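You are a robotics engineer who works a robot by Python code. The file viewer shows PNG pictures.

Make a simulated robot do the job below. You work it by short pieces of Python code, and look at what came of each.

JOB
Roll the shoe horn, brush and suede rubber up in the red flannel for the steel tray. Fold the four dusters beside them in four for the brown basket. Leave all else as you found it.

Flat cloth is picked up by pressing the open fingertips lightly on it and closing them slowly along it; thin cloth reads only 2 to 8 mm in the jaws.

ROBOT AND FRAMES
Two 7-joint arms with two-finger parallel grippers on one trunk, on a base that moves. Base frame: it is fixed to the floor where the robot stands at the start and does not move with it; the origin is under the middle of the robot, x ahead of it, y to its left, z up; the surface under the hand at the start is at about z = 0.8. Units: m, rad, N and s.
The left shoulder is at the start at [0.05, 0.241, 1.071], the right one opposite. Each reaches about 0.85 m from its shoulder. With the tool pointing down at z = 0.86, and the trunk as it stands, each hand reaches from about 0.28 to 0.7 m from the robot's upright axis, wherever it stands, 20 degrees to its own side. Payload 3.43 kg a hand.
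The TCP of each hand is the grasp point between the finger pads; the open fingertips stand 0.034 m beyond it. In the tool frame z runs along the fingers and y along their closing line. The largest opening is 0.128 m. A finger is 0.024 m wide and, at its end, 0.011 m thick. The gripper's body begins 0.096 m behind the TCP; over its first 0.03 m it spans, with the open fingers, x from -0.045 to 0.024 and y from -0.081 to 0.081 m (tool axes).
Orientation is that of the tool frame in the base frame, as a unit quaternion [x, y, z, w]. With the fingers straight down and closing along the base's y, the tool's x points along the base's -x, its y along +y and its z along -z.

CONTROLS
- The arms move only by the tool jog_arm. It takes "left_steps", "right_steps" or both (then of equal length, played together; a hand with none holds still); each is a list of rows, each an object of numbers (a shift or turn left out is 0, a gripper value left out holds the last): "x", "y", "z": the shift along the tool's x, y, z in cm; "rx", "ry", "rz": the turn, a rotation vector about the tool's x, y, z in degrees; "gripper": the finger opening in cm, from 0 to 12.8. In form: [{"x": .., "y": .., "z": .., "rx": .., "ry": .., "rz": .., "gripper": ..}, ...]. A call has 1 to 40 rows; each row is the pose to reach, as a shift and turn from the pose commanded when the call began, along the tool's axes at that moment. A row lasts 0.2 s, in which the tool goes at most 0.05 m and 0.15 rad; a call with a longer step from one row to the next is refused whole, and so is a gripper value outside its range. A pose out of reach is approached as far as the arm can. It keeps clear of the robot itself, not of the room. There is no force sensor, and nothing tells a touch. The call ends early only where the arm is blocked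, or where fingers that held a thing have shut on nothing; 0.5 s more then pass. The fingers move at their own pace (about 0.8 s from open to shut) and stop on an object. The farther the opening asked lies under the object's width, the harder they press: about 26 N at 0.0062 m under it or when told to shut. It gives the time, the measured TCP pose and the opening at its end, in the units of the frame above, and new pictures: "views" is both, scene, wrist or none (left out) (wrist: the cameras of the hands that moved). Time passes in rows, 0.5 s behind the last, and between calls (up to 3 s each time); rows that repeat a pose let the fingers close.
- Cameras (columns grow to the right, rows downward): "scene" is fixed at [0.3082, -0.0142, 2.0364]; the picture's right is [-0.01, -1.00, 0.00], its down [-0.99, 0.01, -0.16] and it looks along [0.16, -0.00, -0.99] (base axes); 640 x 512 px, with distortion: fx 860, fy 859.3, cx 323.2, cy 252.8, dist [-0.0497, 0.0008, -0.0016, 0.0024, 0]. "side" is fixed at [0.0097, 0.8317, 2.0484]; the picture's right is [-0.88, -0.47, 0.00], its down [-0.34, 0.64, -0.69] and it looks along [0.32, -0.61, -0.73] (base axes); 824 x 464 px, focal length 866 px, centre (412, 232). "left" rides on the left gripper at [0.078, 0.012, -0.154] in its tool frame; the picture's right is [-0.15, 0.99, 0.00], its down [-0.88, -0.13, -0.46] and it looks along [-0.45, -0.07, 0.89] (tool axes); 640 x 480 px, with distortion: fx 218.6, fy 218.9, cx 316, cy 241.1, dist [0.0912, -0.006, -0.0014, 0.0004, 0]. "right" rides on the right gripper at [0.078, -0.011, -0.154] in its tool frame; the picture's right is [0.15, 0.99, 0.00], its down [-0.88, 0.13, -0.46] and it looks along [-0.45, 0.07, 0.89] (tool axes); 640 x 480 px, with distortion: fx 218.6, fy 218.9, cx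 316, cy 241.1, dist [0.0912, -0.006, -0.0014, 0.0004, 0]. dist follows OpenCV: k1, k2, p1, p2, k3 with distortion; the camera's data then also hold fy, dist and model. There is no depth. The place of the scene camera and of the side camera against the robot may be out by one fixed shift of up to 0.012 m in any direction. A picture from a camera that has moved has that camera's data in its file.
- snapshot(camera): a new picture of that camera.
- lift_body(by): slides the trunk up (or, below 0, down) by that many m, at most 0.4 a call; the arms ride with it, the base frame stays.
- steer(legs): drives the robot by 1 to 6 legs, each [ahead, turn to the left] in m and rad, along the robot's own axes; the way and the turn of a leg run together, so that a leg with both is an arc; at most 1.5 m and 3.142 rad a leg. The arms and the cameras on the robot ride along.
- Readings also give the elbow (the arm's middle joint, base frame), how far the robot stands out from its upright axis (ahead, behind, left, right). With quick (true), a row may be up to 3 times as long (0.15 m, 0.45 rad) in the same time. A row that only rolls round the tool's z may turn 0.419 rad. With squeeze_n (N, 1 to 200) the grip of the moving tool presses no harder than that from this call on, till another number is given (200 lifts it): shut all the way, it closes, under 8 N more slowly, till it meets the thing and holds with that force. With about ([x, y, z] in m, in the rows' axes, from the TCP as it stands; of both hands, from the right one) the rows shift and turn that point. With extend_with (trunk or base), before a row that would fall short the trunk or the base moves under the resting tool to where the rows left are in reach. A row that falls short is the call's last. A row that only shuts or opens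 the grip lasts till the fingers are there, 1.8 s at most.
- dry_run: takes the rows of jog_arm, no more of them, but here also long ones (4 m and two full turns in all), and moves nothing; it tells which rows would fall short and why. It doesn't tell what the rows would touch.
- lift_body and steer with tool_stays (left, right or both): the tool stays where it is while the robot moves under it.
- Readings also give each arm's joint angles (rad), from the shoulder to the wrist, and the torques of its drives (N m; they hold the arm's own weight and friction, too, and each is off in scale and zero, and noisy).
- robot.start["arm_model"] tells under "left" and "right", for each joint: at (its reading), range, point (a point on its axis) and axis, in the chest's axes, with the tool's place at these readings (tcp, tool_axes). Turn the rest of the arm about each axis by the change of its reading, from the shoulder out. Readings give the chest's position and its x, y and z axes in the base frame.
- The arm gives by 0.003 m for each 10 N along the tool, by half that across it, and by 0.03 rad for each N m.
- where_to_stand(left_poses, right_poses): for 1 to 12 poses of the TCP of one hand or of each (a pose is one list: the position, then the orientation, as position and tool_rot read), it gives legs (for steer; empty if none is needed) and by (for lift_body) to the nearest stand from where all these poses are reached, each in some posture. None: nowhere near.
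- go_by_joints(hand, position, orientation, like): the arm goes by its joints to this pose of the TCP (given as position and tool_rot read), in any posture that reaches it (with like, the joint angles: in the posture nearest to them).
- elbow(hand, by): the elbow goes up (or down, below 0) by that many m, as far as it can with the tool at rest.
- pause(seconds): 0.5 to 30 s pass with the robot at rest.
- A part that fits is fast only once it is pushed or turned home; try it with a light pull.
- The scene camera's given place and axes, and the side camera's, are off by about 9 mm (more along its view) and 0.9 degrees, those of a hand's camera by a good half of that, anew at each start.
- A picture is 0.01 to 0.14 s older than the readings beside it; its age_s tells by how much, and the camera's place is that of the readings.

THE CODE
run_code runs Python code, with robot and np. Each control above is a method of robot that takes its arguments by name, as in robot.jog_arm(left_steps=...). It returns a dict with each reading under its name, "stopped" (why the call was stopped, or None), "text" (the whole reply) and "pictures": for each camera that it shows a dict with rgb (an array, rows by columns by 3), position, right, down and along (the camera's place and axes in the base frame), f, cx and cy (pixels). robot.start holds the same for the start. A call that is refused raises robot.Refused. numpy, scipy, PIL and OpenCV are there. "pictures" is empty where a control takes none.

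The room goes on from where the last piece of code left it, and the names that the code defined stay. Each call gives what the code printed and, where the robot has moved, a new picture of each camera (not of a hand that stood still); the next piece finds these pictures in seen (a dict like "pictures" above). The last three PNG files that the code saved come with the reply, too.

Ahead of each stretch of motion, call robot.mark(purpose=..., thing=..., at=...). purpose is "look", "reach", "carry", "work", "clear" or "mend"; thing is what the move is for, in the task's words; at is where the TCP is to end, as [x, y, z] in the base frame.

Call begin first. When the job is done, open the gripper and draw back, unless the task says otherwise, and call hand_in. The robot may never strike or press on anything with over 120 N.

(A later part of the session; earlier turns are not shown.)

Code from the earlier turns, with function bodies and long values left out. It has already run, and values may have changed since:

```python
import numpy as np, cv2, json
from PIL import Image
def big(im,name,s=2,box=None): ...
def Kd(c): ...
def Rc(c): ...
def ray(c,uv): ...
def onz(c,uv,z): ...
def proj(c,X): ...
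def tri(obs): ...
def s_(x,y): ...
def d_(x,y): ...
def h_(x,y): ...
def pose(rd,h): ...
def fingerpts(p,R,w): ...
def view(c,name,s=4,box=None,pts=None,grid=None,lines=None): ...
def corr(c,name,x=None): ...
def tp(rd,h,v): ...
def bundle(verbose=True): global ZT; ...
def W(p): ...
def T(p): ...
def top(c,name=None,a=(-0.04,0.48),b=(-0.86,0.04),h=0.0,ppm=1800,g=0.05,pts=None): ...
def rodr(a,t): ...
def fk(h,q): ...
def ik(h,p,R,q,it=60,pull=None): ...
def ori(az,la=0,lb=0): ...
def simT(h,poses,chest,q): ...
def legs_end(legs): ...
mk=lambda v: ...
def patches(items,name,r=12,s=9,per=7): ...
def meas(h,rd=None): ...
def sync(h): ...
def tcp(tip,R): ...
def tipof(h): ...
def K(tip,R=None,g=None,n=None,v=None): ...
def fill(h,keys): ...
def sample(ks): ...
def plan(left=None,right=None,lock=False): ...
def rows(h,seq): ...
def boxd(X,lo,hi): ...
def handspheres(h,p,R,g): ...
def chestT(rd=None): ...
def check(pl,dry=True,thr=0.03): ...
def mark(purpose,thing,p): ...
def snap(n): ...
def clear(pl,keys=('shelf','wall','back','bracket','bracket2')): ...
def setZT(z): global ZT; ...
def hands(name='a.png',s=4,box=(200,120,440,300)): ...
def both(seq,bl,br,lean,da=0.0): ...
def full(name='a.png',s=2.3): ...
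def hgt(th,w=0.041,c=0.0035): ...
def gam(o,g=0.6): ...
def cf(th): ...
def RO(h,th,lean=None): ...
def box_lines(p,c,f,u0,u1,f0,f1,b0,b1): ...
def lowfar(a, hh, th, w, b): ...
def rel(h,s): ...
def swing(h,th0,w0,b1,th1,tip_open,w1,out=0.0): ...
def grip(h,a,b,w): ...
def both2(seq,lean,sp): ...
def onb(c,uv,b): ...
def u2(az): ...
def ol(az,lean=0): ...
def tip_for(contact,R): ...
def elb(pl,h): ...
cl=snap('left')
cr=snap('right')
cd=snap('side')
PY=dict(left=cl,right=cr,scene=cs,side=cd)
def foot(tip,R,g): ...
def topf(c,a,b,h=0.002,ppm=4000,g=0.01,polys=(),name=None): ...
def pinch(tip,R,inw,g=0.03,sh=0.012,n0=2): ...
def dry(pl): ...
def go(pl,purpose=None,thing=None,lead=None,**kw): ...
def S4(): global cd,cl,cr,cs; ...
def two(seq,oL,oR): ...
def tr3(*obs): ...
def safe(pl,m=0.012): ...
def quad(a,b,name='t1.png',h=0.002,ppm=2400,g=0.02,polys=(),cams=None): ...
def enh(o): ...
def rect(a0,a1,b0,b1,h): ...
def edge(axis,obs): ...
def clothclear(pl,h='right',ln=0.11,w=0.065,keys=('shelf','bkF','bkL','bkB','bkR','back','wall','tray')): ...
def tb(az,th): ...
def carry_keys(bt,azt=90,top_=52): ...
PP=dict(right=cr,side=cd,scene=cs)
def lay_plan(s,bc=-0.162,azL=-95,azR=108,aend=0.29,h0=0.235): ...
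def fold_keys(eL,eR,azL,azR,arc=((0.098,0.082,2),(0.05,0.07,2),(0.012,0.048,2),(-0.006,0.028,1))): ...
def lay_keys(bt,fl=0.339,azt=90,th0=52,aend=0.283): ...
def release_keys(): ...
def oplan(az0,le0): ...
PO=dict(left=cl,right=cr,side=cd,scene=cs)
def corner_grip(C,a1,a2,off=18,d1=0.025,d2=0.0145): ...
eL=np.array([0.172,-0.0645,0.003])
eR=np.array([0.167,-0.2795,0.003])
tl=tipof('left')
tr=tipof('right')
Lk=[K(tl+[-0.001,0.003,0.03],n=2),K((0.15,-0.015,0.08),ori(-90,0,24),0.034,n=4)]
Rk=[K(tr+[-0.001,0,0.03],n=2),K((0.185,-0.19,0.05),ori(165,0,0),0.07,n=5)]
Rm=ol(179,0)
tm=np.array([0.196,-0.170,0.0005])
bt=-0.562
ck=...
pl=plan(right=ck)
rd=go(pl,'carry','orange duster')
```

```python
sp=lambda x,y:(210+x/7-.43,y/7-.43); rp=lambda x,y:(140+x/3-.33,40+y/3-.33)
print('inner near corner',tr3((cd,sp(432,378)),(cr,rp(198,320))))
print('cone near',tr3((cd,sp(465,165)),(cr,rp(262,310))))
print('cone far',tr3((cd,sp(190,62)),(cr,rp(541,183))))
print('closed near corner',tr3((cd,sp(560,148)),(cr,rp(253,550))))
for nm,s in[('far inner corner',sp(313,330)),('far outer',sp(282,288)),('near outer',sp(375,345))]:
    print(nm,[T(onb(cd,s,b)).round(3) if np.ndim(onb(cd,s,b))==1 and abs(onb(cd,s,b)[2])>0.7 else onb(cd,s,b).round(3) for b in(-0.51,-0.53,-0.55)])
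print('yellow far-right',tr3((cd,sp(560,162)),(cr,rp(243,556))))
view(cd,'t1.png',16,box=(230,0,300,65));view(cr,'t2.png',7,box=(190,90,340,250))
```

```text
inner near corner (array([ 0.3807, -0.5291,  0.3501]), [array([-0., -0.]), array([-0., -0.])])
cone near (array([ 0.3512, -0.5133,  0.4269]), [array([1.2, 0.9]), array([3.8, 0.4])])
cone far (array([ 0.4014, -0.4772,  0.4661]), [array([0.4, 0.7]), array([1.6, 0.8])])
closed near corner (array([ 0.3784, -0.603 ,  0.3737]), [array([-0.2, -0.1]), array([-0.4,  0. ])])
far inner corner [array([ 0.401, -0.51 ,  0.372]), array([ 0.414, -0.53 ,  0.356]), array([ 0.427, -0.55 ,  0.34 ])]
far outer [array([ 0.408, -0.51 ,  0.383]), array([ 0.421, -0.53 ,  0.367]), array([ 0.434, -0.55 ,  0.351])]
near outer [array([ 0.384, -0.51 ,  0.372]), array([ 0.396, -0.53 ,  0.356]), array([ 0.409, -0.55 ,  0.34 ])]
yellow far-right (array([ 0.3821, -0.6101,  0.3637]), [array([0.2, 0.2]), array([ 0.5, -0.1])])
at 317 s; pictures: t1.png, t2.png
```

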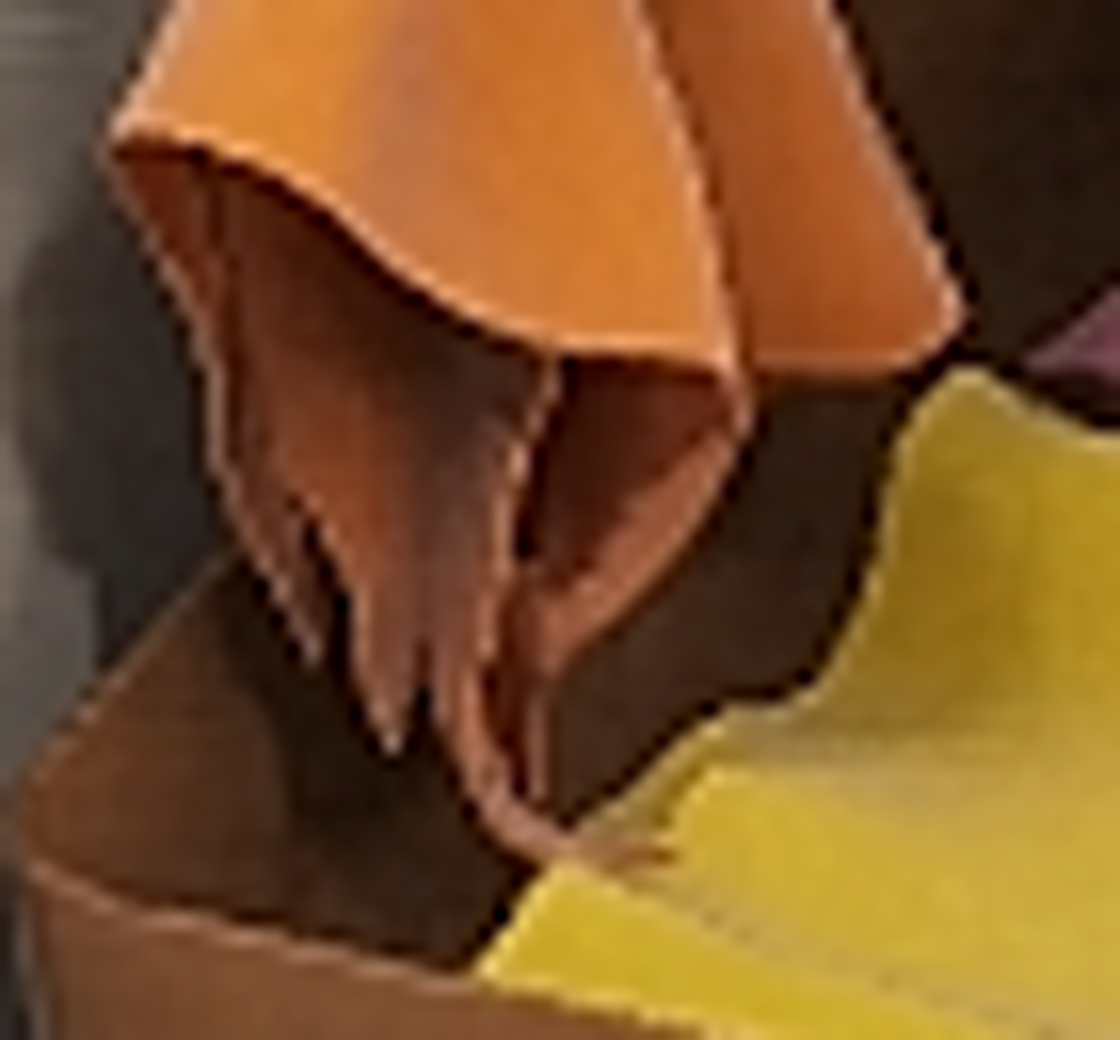

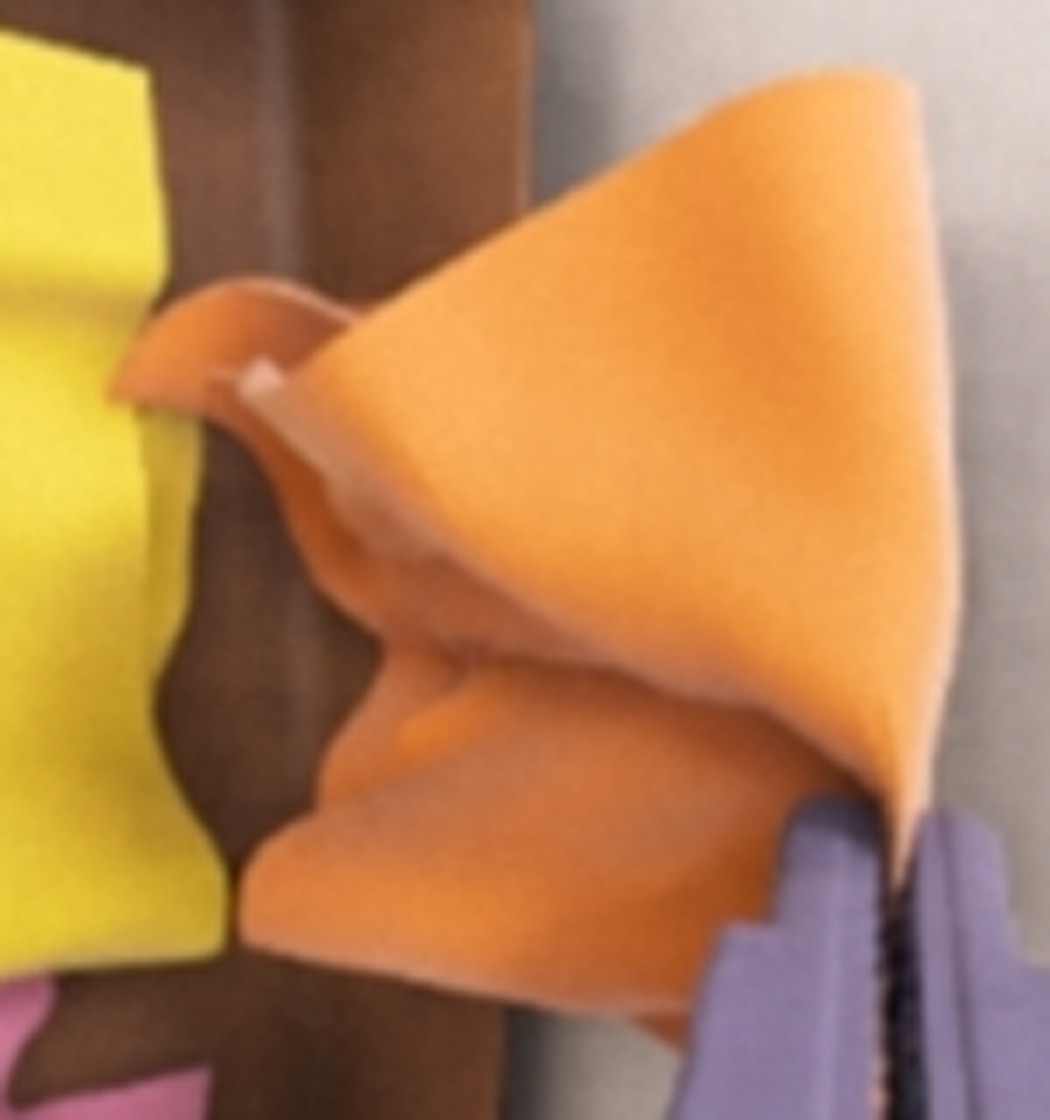

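```python
lk=[K((0.405,-0.532,0.497),tb(90,58),n=2),K((0.402,-0.530,0.476),tb(90,57),n=2),K((0.383,-0.534,0.459),tb(90,55),n=2),K((0.35,-0.542,0.449),tb(90,51),n=2),K((0.312,-0.552,0.427),tb(90,45),n=2),K((0.281,-0.560,0.396),tb(90,36),n=2),K((0.265,-0.564,0.370),tb(90,28),n=2)]
pl=plan(right=lk);check(pl,dry=False)
rd=go(pl,'carry','orange duster');S4();view(cd,'t1.png',9,box=(230,0,390,100));view(cr,'t2.png',4,box=(220,40,480,300))
quad((0.21,0.43),(-0.68,-0.45),'t3.png',h=0.358,ppm=3500,cams=((cr,cd),))
```

```text
right 14 rows; ikerr 0.000 lim 0.33 (6, 13) q [ 2.43  0.85 -1.83  1.17 -1.35  1.68 -1.29] near: {'bkF': (0.013, 13, 'hand27')}
hands apart 0.473 at row 5
right t=320.9 tip [ 0.2664 -0.5651  0.3695] off mm [ 1.4 -1.2 -0.5] rot 0.2 grip 0.003 elbow [-0.1  -0.63  0.44] q [ 2.42  0.85 -1.83  1.16 -1.35  1.68 -1.3 ] tq [10.2, -7.71, 3.77, -2.87, -0.28, -0.33, 0.11]
at 321 s; pictures: scene, right, side, t1.png, t2.png, t3.png
```

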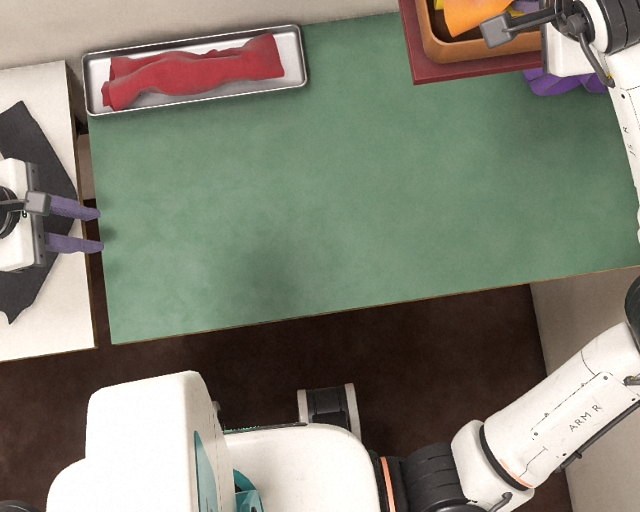

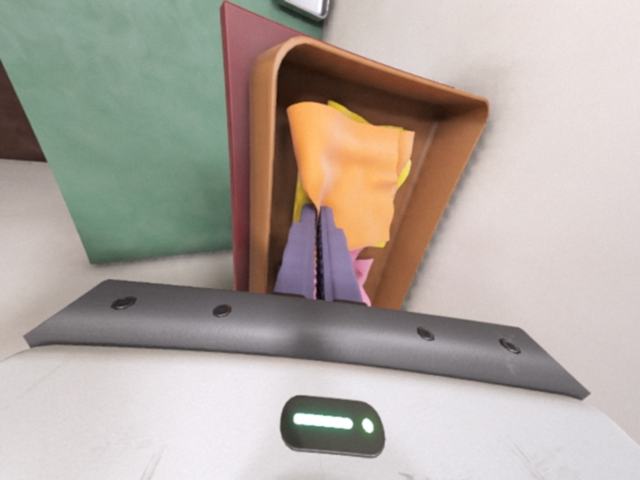

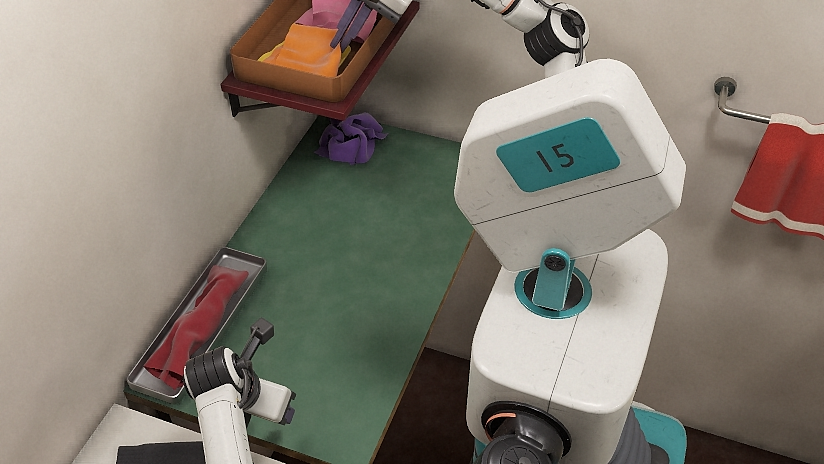

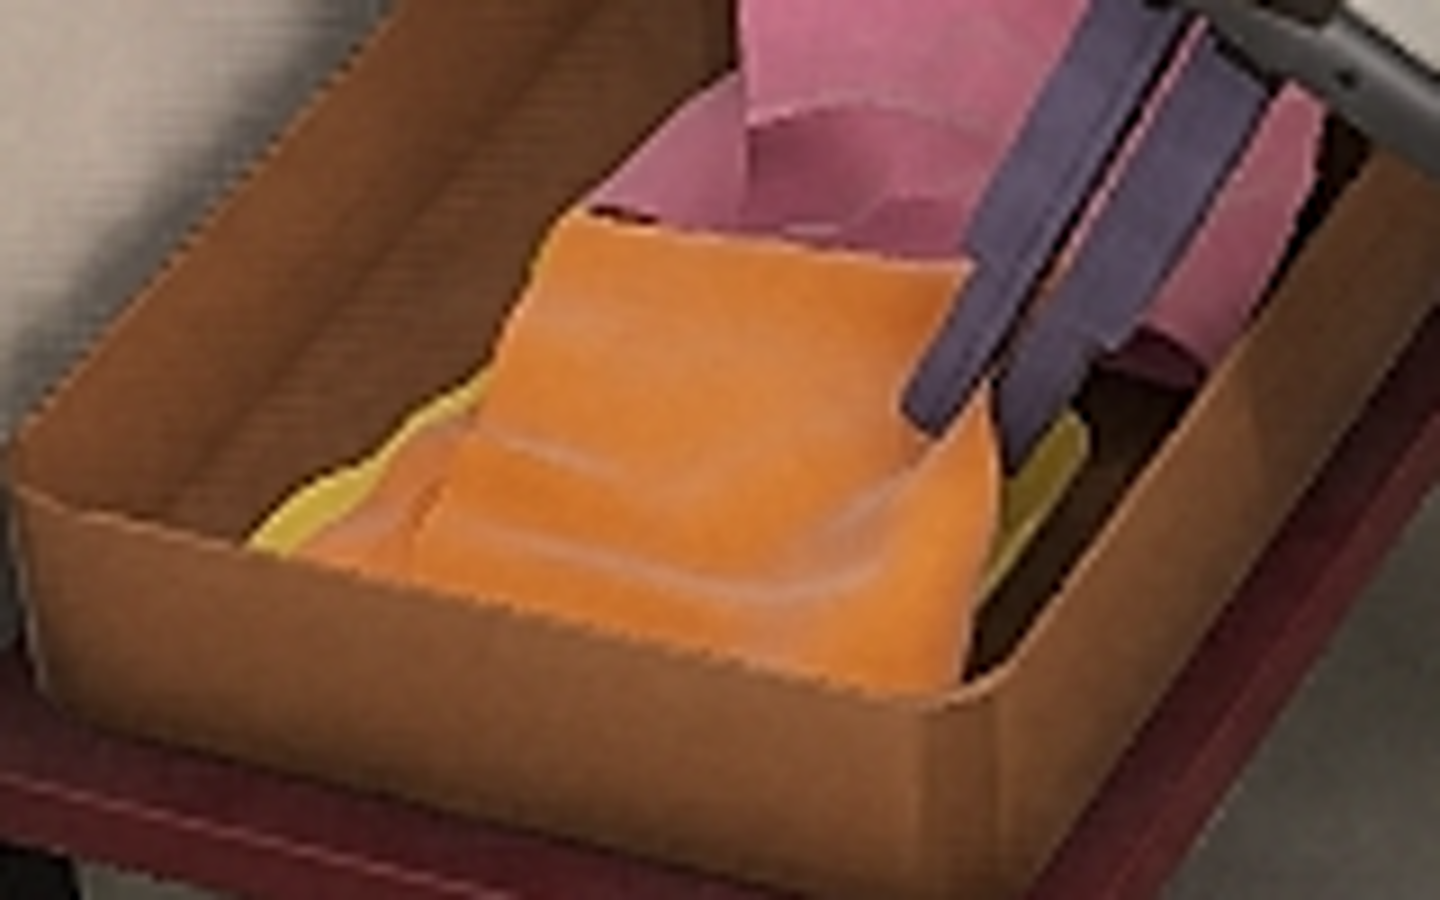

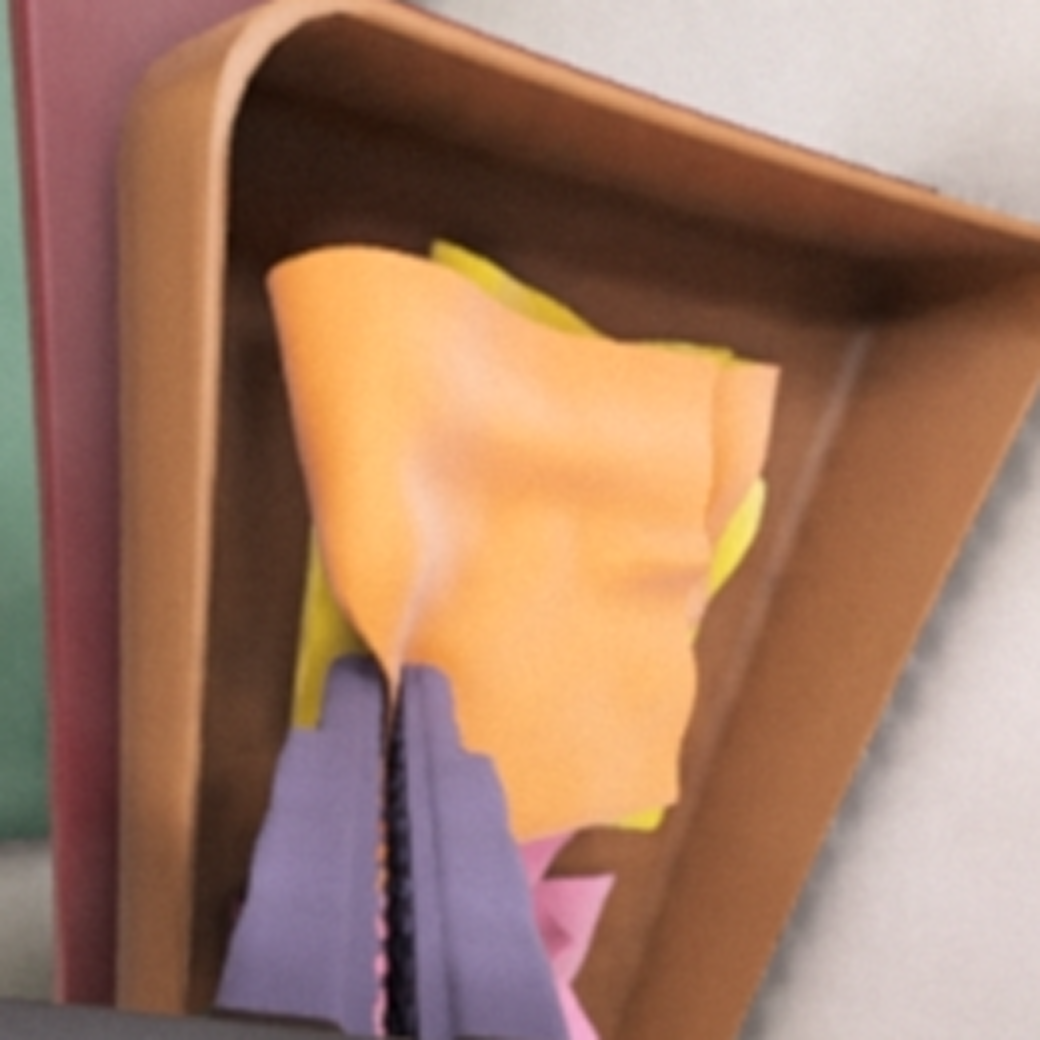

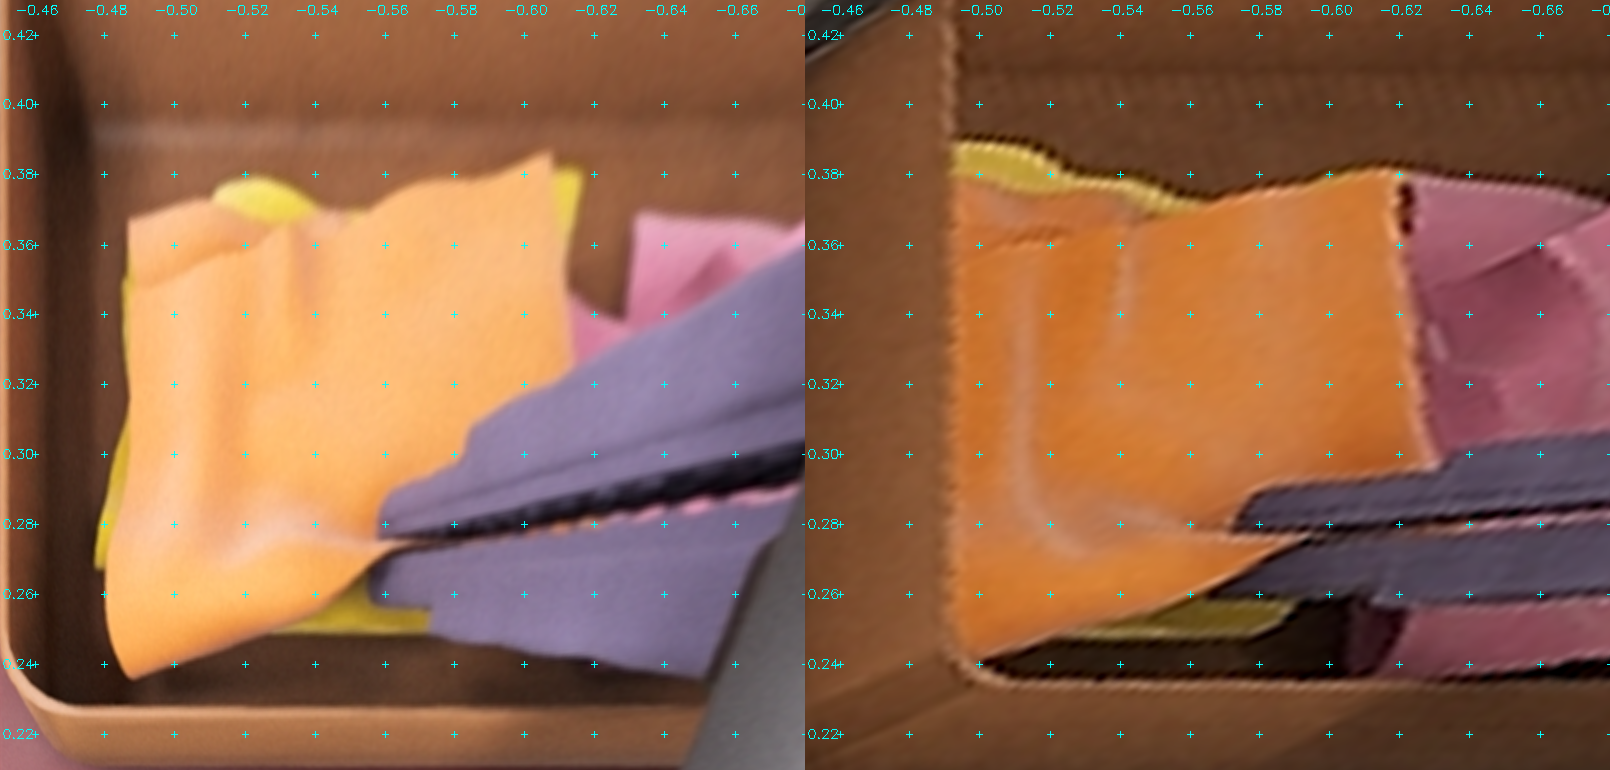

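```python
PB=dict(right=cr,side=cd)
pl=plan(right=release_keys());check(pl,dry=False)
rd=go(pl,'clear','orange duster');S4();view(cd,'t1.png',9,box=(230,0,390,100));view(cr,'t2.png',4,box=(220,40,480,300))
quad((0.21,0.43),(-0.68,-0.45),'t3.png',h=0.358,ppm=3500,cams=((cr,cd),))
```

```text
right 7 rows; ikerr 0.000 lim 0.16 (6, 6) q [ 2.53  0.7  -1.8   0.89 -1.33  1.85 -1.4 ] near: {'bkF': (0.009, 2, 'hand27')}
hands apart 0.481 at row 0
right t=323.1 tip [ 0.2382 -0.5648  0.4507] off mm [ 0.8 -1.  -0.9] rot 0.3 grip 0.02 elbow [-0.1  -0.59  0.48] q [ 2.53  0.69 -1.82  0.87 -1.31  1.84 -1.42] tq [9.91, -6.75, 2.59, -2.04, -0.31, -0.51, 0.19]
at 323 s; pictures: scene, right, side, t1.png, t2.png, t3.png
```

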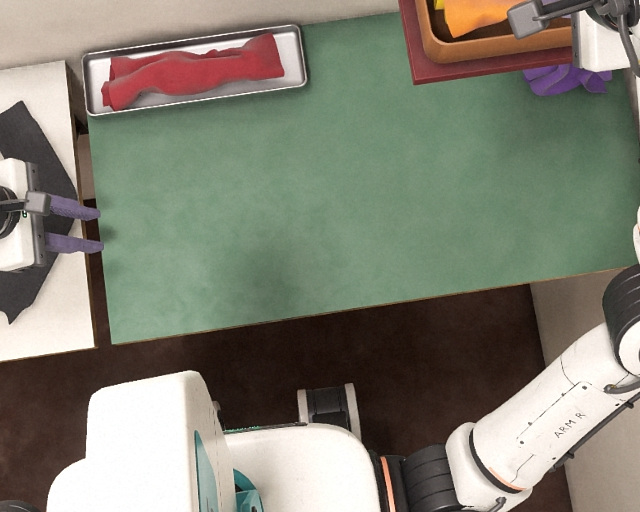

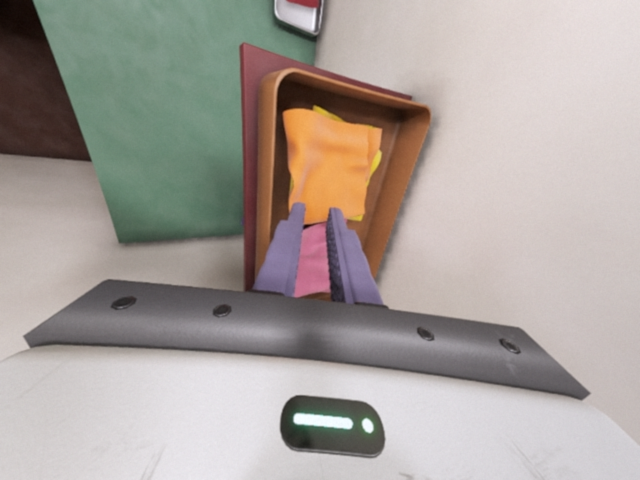

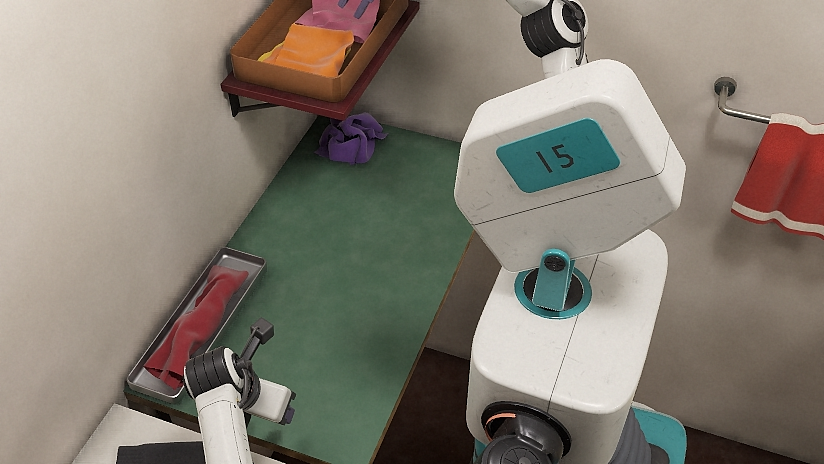

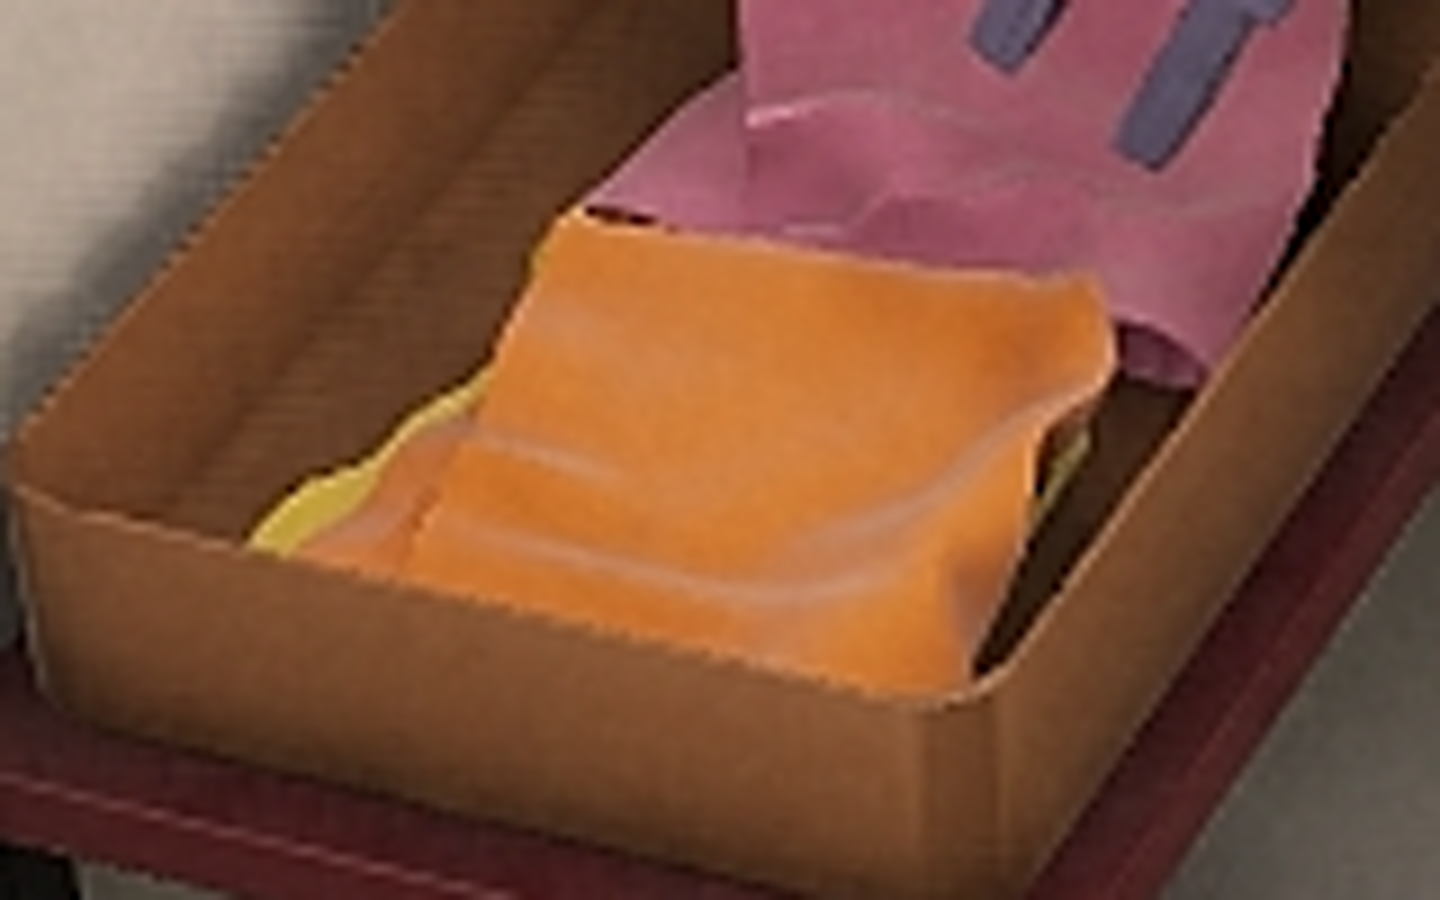

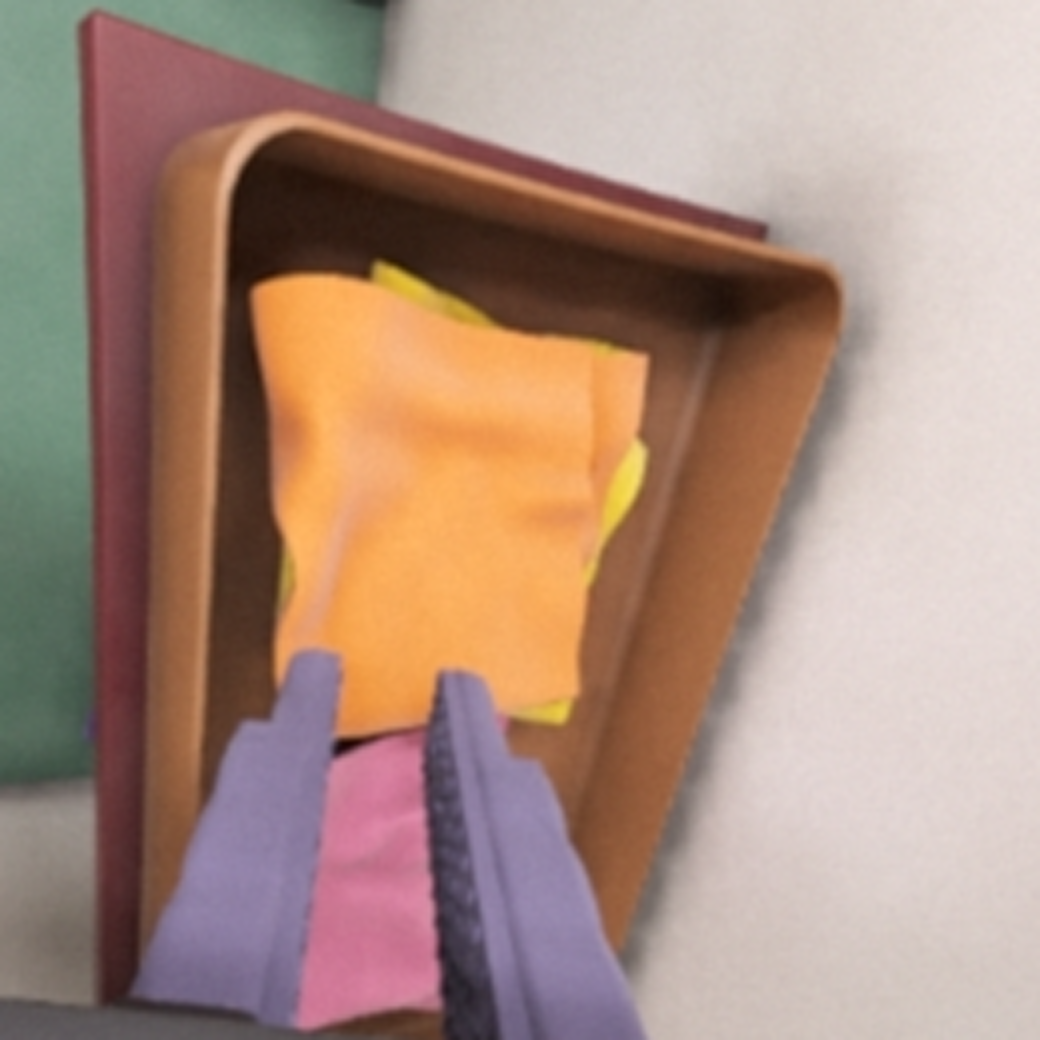

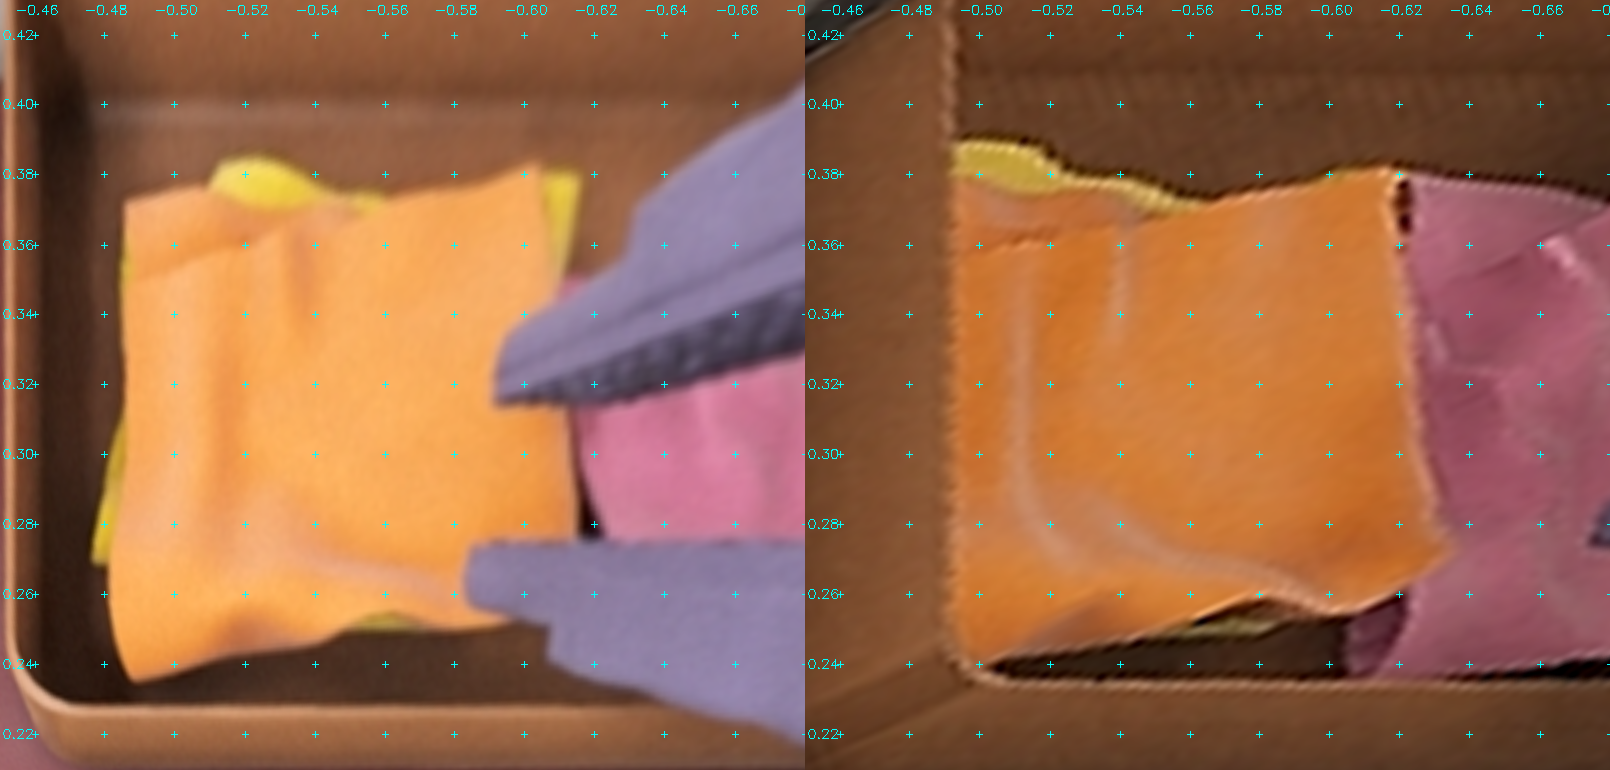

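```python
a_=view(PO['left'],None,6,box=(290,0,440,110));b_=view(cd,None,10,box=(308,105,398,171))
c_=view(PP['right'],None,4,box=(415,190,640,355));d_=view(PY['left'],None,4,box=(0,95,225,260))
Image.fromarray(gam(np.vstack([np.hstack([a_,b_]),np.hstack([c_,d_])]),0.7)).save('t1.png')
quad((0.24,0.44),(-0.83,-0.62),'t2.png',h=0.002,ppm=3300,g=0.02,cams=((PO['scene'],cd),(PO['left'],PP['right'])))
```

```text
at 323 s; pictures: t1.png, t2.png
```

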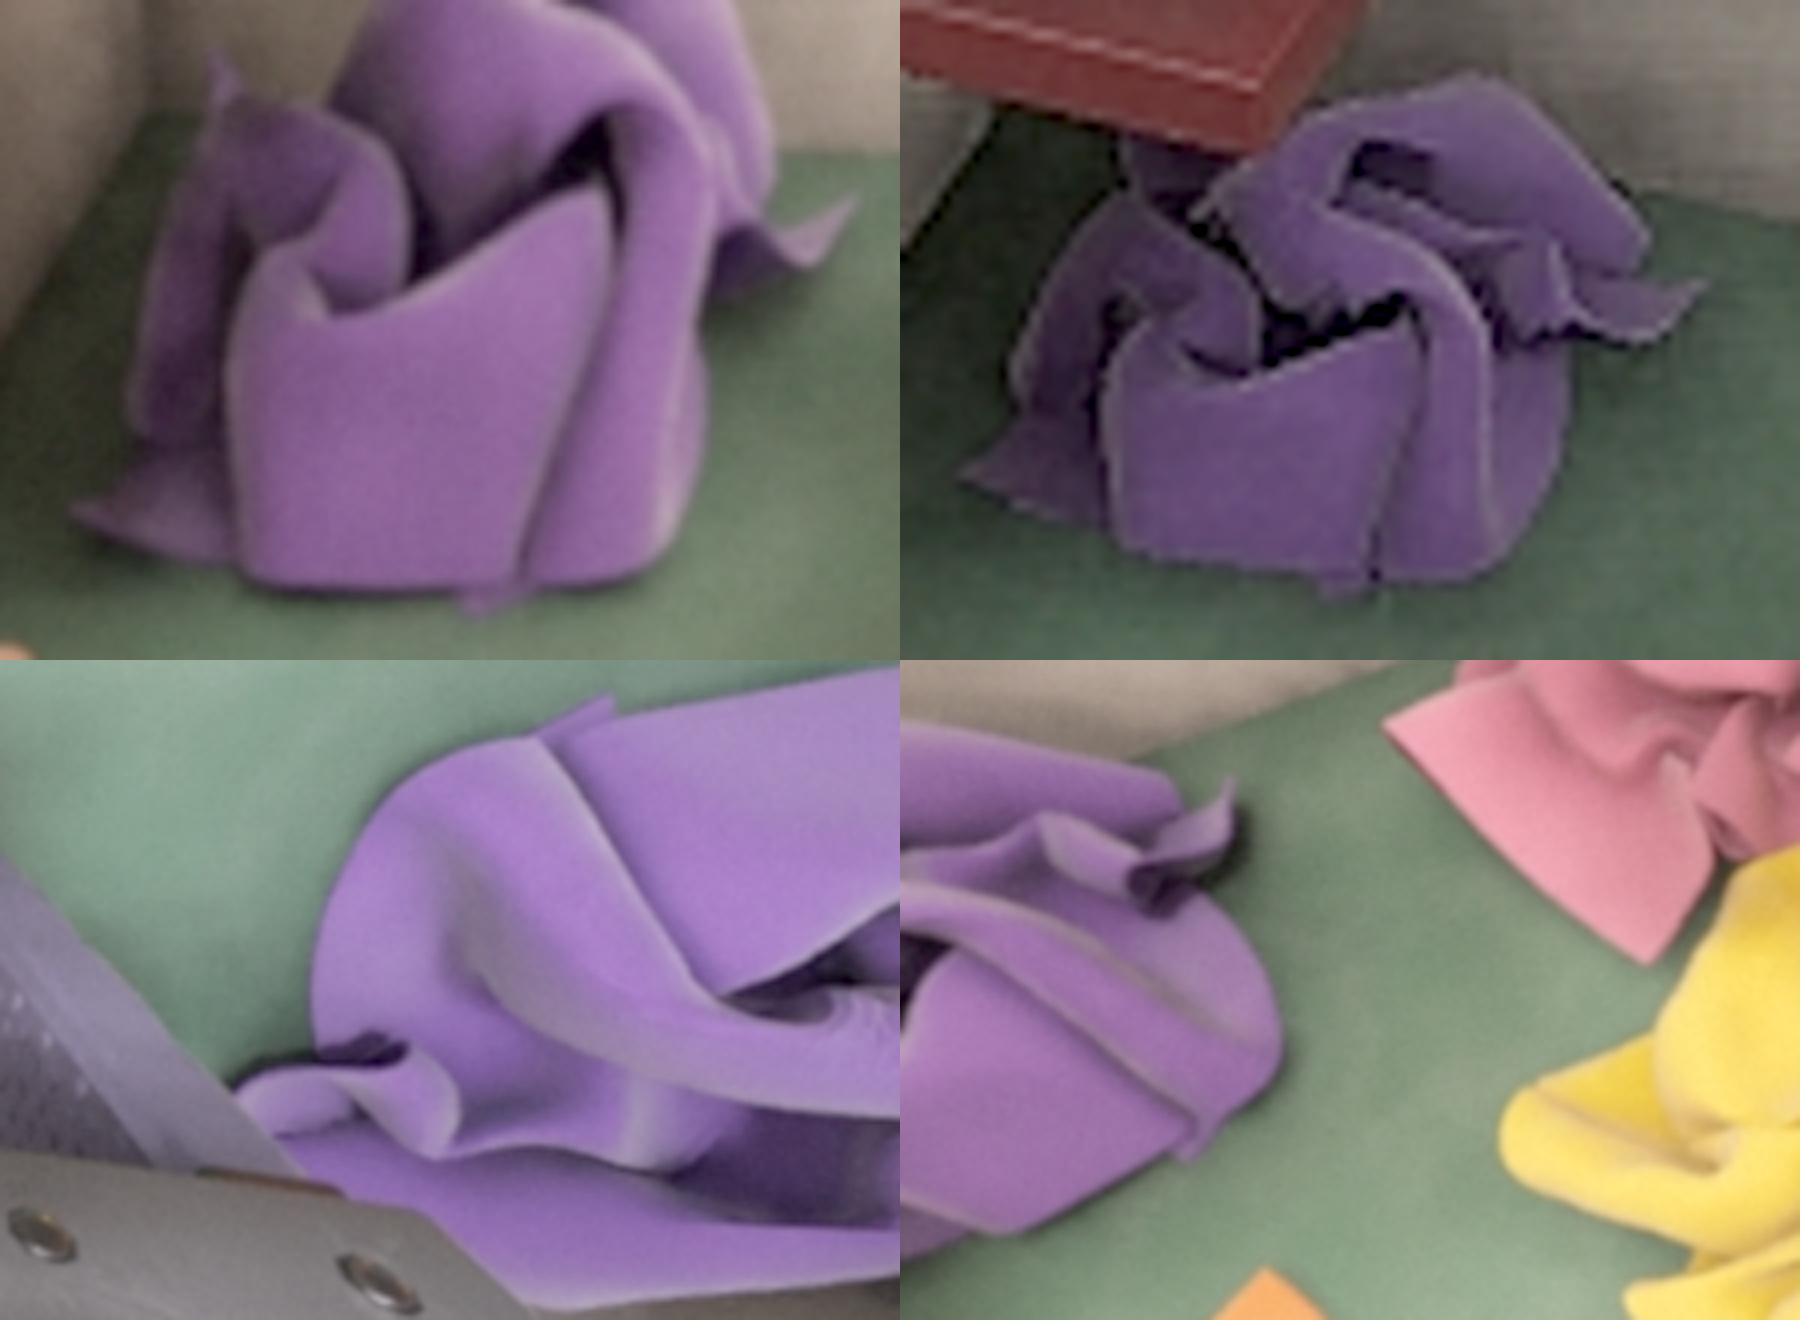

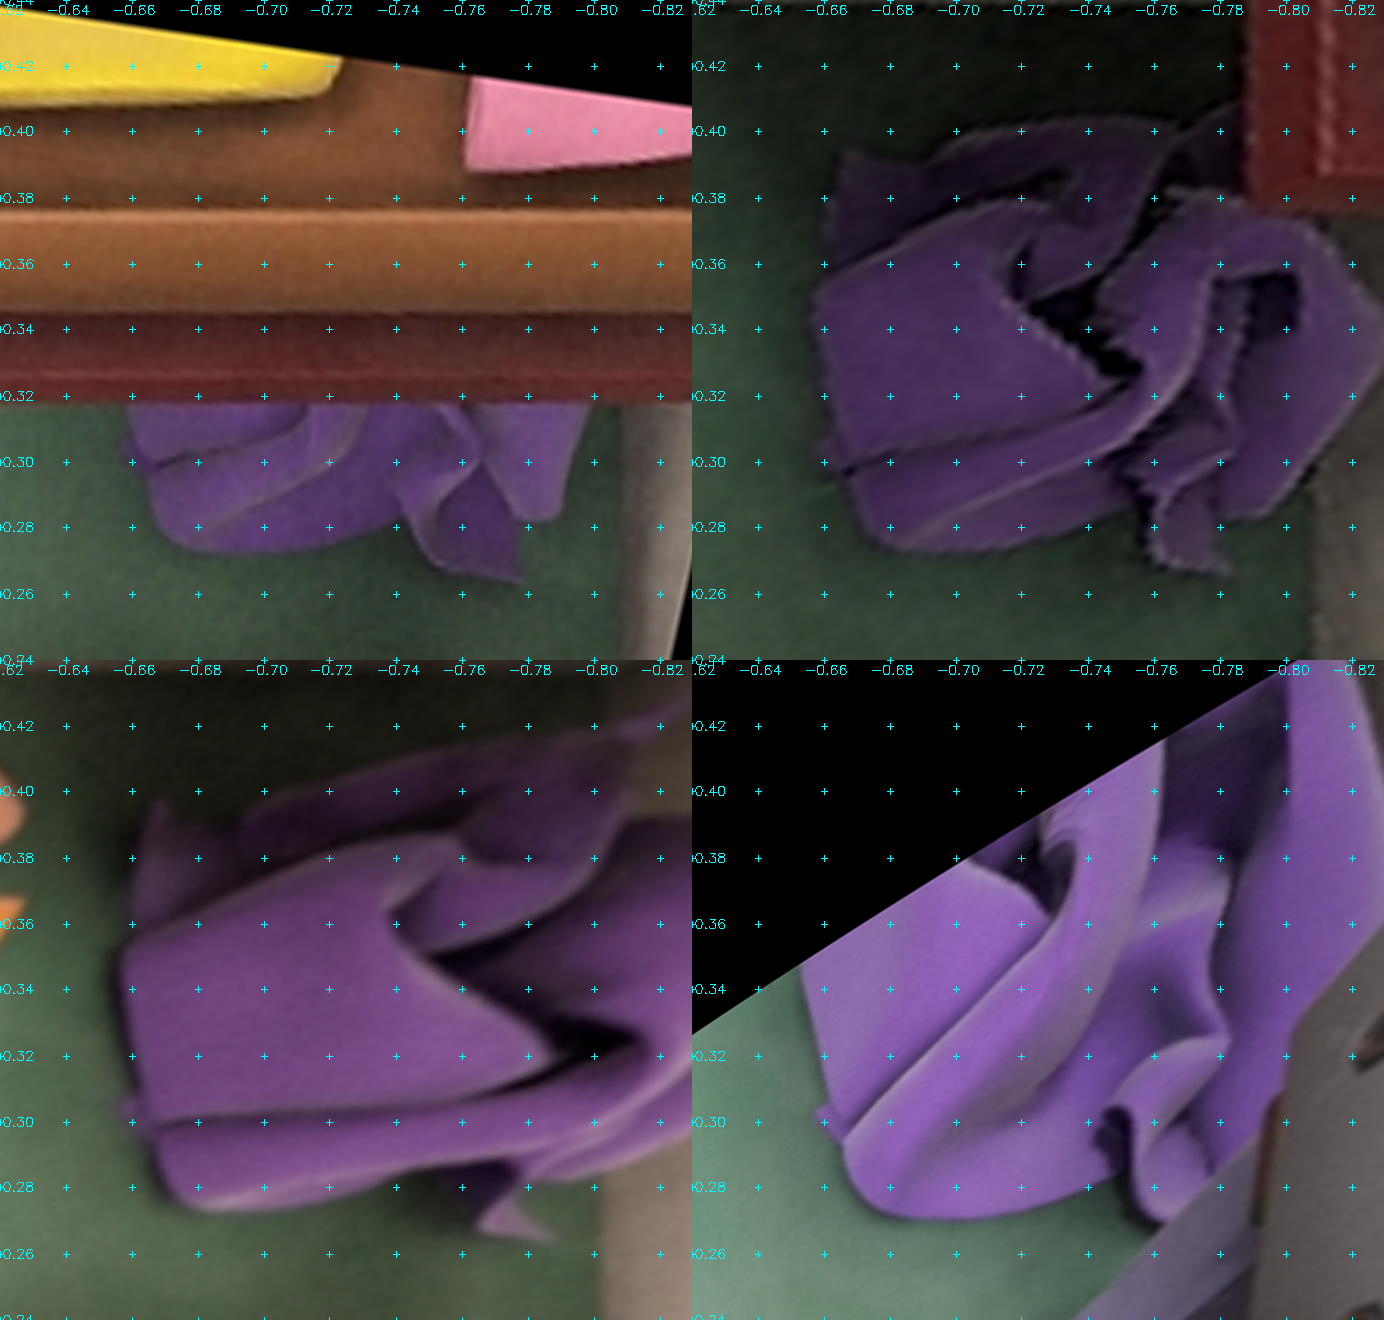

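```python
c0=np.array([0.379,-0.676,-0.0002]);R0_=ol(-15,42)
Rk=[K((0.135,-0.57,0.40),tb(85,34),0.0),K((0.125,-0.58,0.21),ori(40,-32,0),0.0),K((0.22,-0.62,0.11),ol(0,42),0.0),K(tip_for(c0,R0_)+[-0.02,0.012,0.04],R0_,0.0)]
Pk=[K(tip_for(c0,R0_)+[0,0,0.008],R0_,n=2),K(tip_for(c0,R0_),R0_,n=2)]
Sk=[]
for (a,b),az,le,n in[((0.372,-0.652),-10,42,2),((0.345,-0.595),5,40,2),((0.28,-0.515),25,36,3),((0.195,-0.415),45,26,4),((0.135,-0.285),58,13,4),((0.105,-0.15),66,2,4)]:
    R_=ol(az,le);Sk.append(K(tip_for((a,b,-0.0002),R_),R_,0.0,n=n))
pl=plan(right=Rk+Pk+Sk);check(pl,dry=False,thr=0.045);print(elb(pl,'right')[::4].round(2));print(dry(pl))
```

```text
right 44 rows; ikerr 0.000 lim 0.14 (6, 2) q [ 1.99  0.09 -2.04  1.72 -1.19  1.09  0.27] near: {'wall': (0.035, 9, 'arm'), 'towel': (0.038, 12, 'arm'), 'shelf': (0.01, 16, 'hand28'), 'bkF': (0.023, 17, 'hand28'), 'table': (0.035, 26, 'hand23')}
hands apart 0.062 at row 43
[[-0.13 -0.62  0.46]
 [-0.19 -0.69  0.39]
 [-0.23 -0.71  0.3 ]
 [-0.26 -0.71  0.25]
 [-0.22 -0.71  0.29]
 [-0.09 -0.67  0.34]
 [-0.06 -0.65  0.32]
 [-0.09 -0.67  0.33]
 [-0.12 -0.68  0.33]
 [-0.08 -0.66  0.36]
 [ 0.01 -0.54  0.4 ]]
every row is in reach
at 323 s; pictures: scene, side
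```

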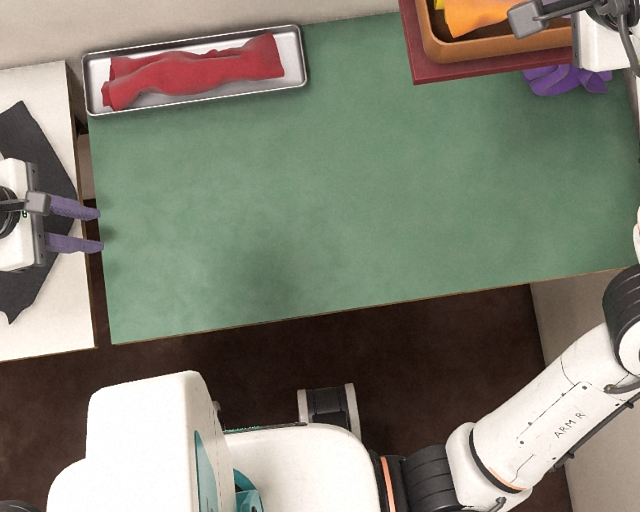

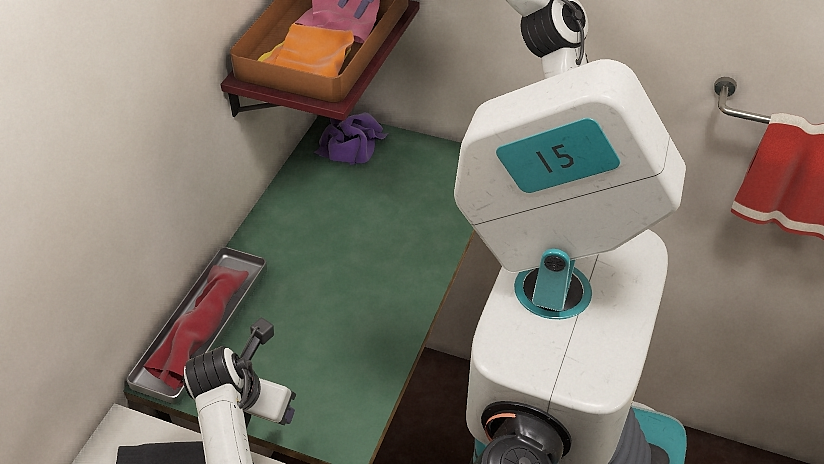

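```python
import inspect
print(c0, Rk, Pk, Sk)
S4()
```

```text
[ 0.379  -0.676  -0.0002] [{'tip': array([ 0.135, -0.57 ,  0.4  ]), 'R': Rotation.from_matrix(array([[ 0.0872,  0.8259,  0.5571],
                            [ 0.9962, -0.0723, -0.0487],
                            [ 0.    ,  0.5592, -0.829 ]])), 'g': 0.0, 'n': None, 'v': None}, {'tip': array([ 0.125, -0.58 ,  0.21 ]), 'R': Rotation.from_matrix(array([[ 0.6496,  0.5451,  0.5299],
                            [ 0.6428, -0.766 ,  0.    ],
                            [ 0.4059,  0.3406, -0.848 ]])), 'g': 0.0, 'n': None, 'v': None}, {'tip': array([ 0.22, -0.62,  0.11]), 'R': Rotation.from_matrix(array([[ 0.7431,  0.    ,  0.6691],
                            [ 0.    , -1.    ,  0.    ],
                            [ 0.6691,  0.    , -0.7431]])), 'g': 0.0, 'n': None, 'v': None}, {'tip': array([ 0.3676, -0.6663,  0.0478]), 'R': Rotation.from_matrix(array([[ 0.7178, -0.2588,  0.6463],
                            [-0.1923, -0.9659, -0.1732],
                            [ 0.6691,  0.    , -0.7431]])), 'g': 0.0, 'n': None, 'v': None}] [{'tip': array([ 0.3876, -0.6783,  0.0158]), 'R': Rotation.from_matrix(array([[ 0.7178, -0.2588,  0.6463],
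                            [-0.1923, -0.9659, -0.1732],
                            [ 0.6691,  0.    , -0.7431]])), 'g': None, 'n': 2, 'v': None}, {'tip': array([ 0.3876, -0.6783,  0.0078]), 'R': Rotation.from_matrix(array([[ 0.7178, -0.2588,  0.6463],
                            [-0.1923, -0.9659, -0.1732],
                            [ 0.6691,  0.    , -0.7431]])), 'g': None, 'n': 2, 'v': None}] [{'tip': array([ 0.3808, -0.6535,  0.0078]), 'R': Rotation.from_matrix(array([[ 0.7319, -0.1736,  0.659 ],
                            [-0.129 , -0.9848, -0.1162],
                            [ 0.6691,  0.    , -0.7431]])), 'g': 0.0, 'n': 2, 'v': None}, {'tip': array([ 0.3542, -0.5942,  0.0075]), 'R': Rotation.from_matrix(array([[ 0.7631,  0.0872,  0.6403],
                            [ 0.0668, -0.9962,  0.056 ],
                            [ 0.6428, -0.    , -0.766 ]])), 'g': 0.0, 'n': 2, 'v': None}, {'tip': array([ 0.2888, -0.5109,  0.0069]), 'R': Rotation.from_matrix(array([[ 0.7332,  0.4226,  0.5327],
                            [ 0.3419, -0.9063,  0.2484],
                            [ 0.5878,  0.    , -0.809 ]])), 'g': 0.0, 'n': 3, 'v': None}, {'tip': array([ 0.2026, -0.4074,  0.0051]), 'R': Rotation.from_matrix(array([[ 0.6355,  0.7071,  0.31  ],
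                            [ 0.6355, -0.7071,  0.31  ],
                            [ 0.4384,  0.    , -0.8988]])), 'g': 0.0, 'n': 4, 'v': None}, {'tip': array([ 0.1412, -0.2751,  0.0025]), 'R': Rotation.from_matrix(array([[ 0.5163,  0.848 ,  0.1192],
                            [ 0.8263, -0.5299,  0.1908],
                            [ 0.225 , -0.    , -0.9744]])), 'g': 0.0, 'n': 4, 'v': None}, {'tip': array([ 0.1064, -0.1468, -0.0001]), 'R': Rotation.from_matrix(array([[ 0.4065,  0.9135,  0.0142],
                            [ 0.913 , -0.4067,  0.0319],
                            [ 0.0349,  0.    , -0.9994]])), 'g': 0.0, 'n': 4, 'v': None}]
at 323 s; pictures: none, as the robot has not moved
```

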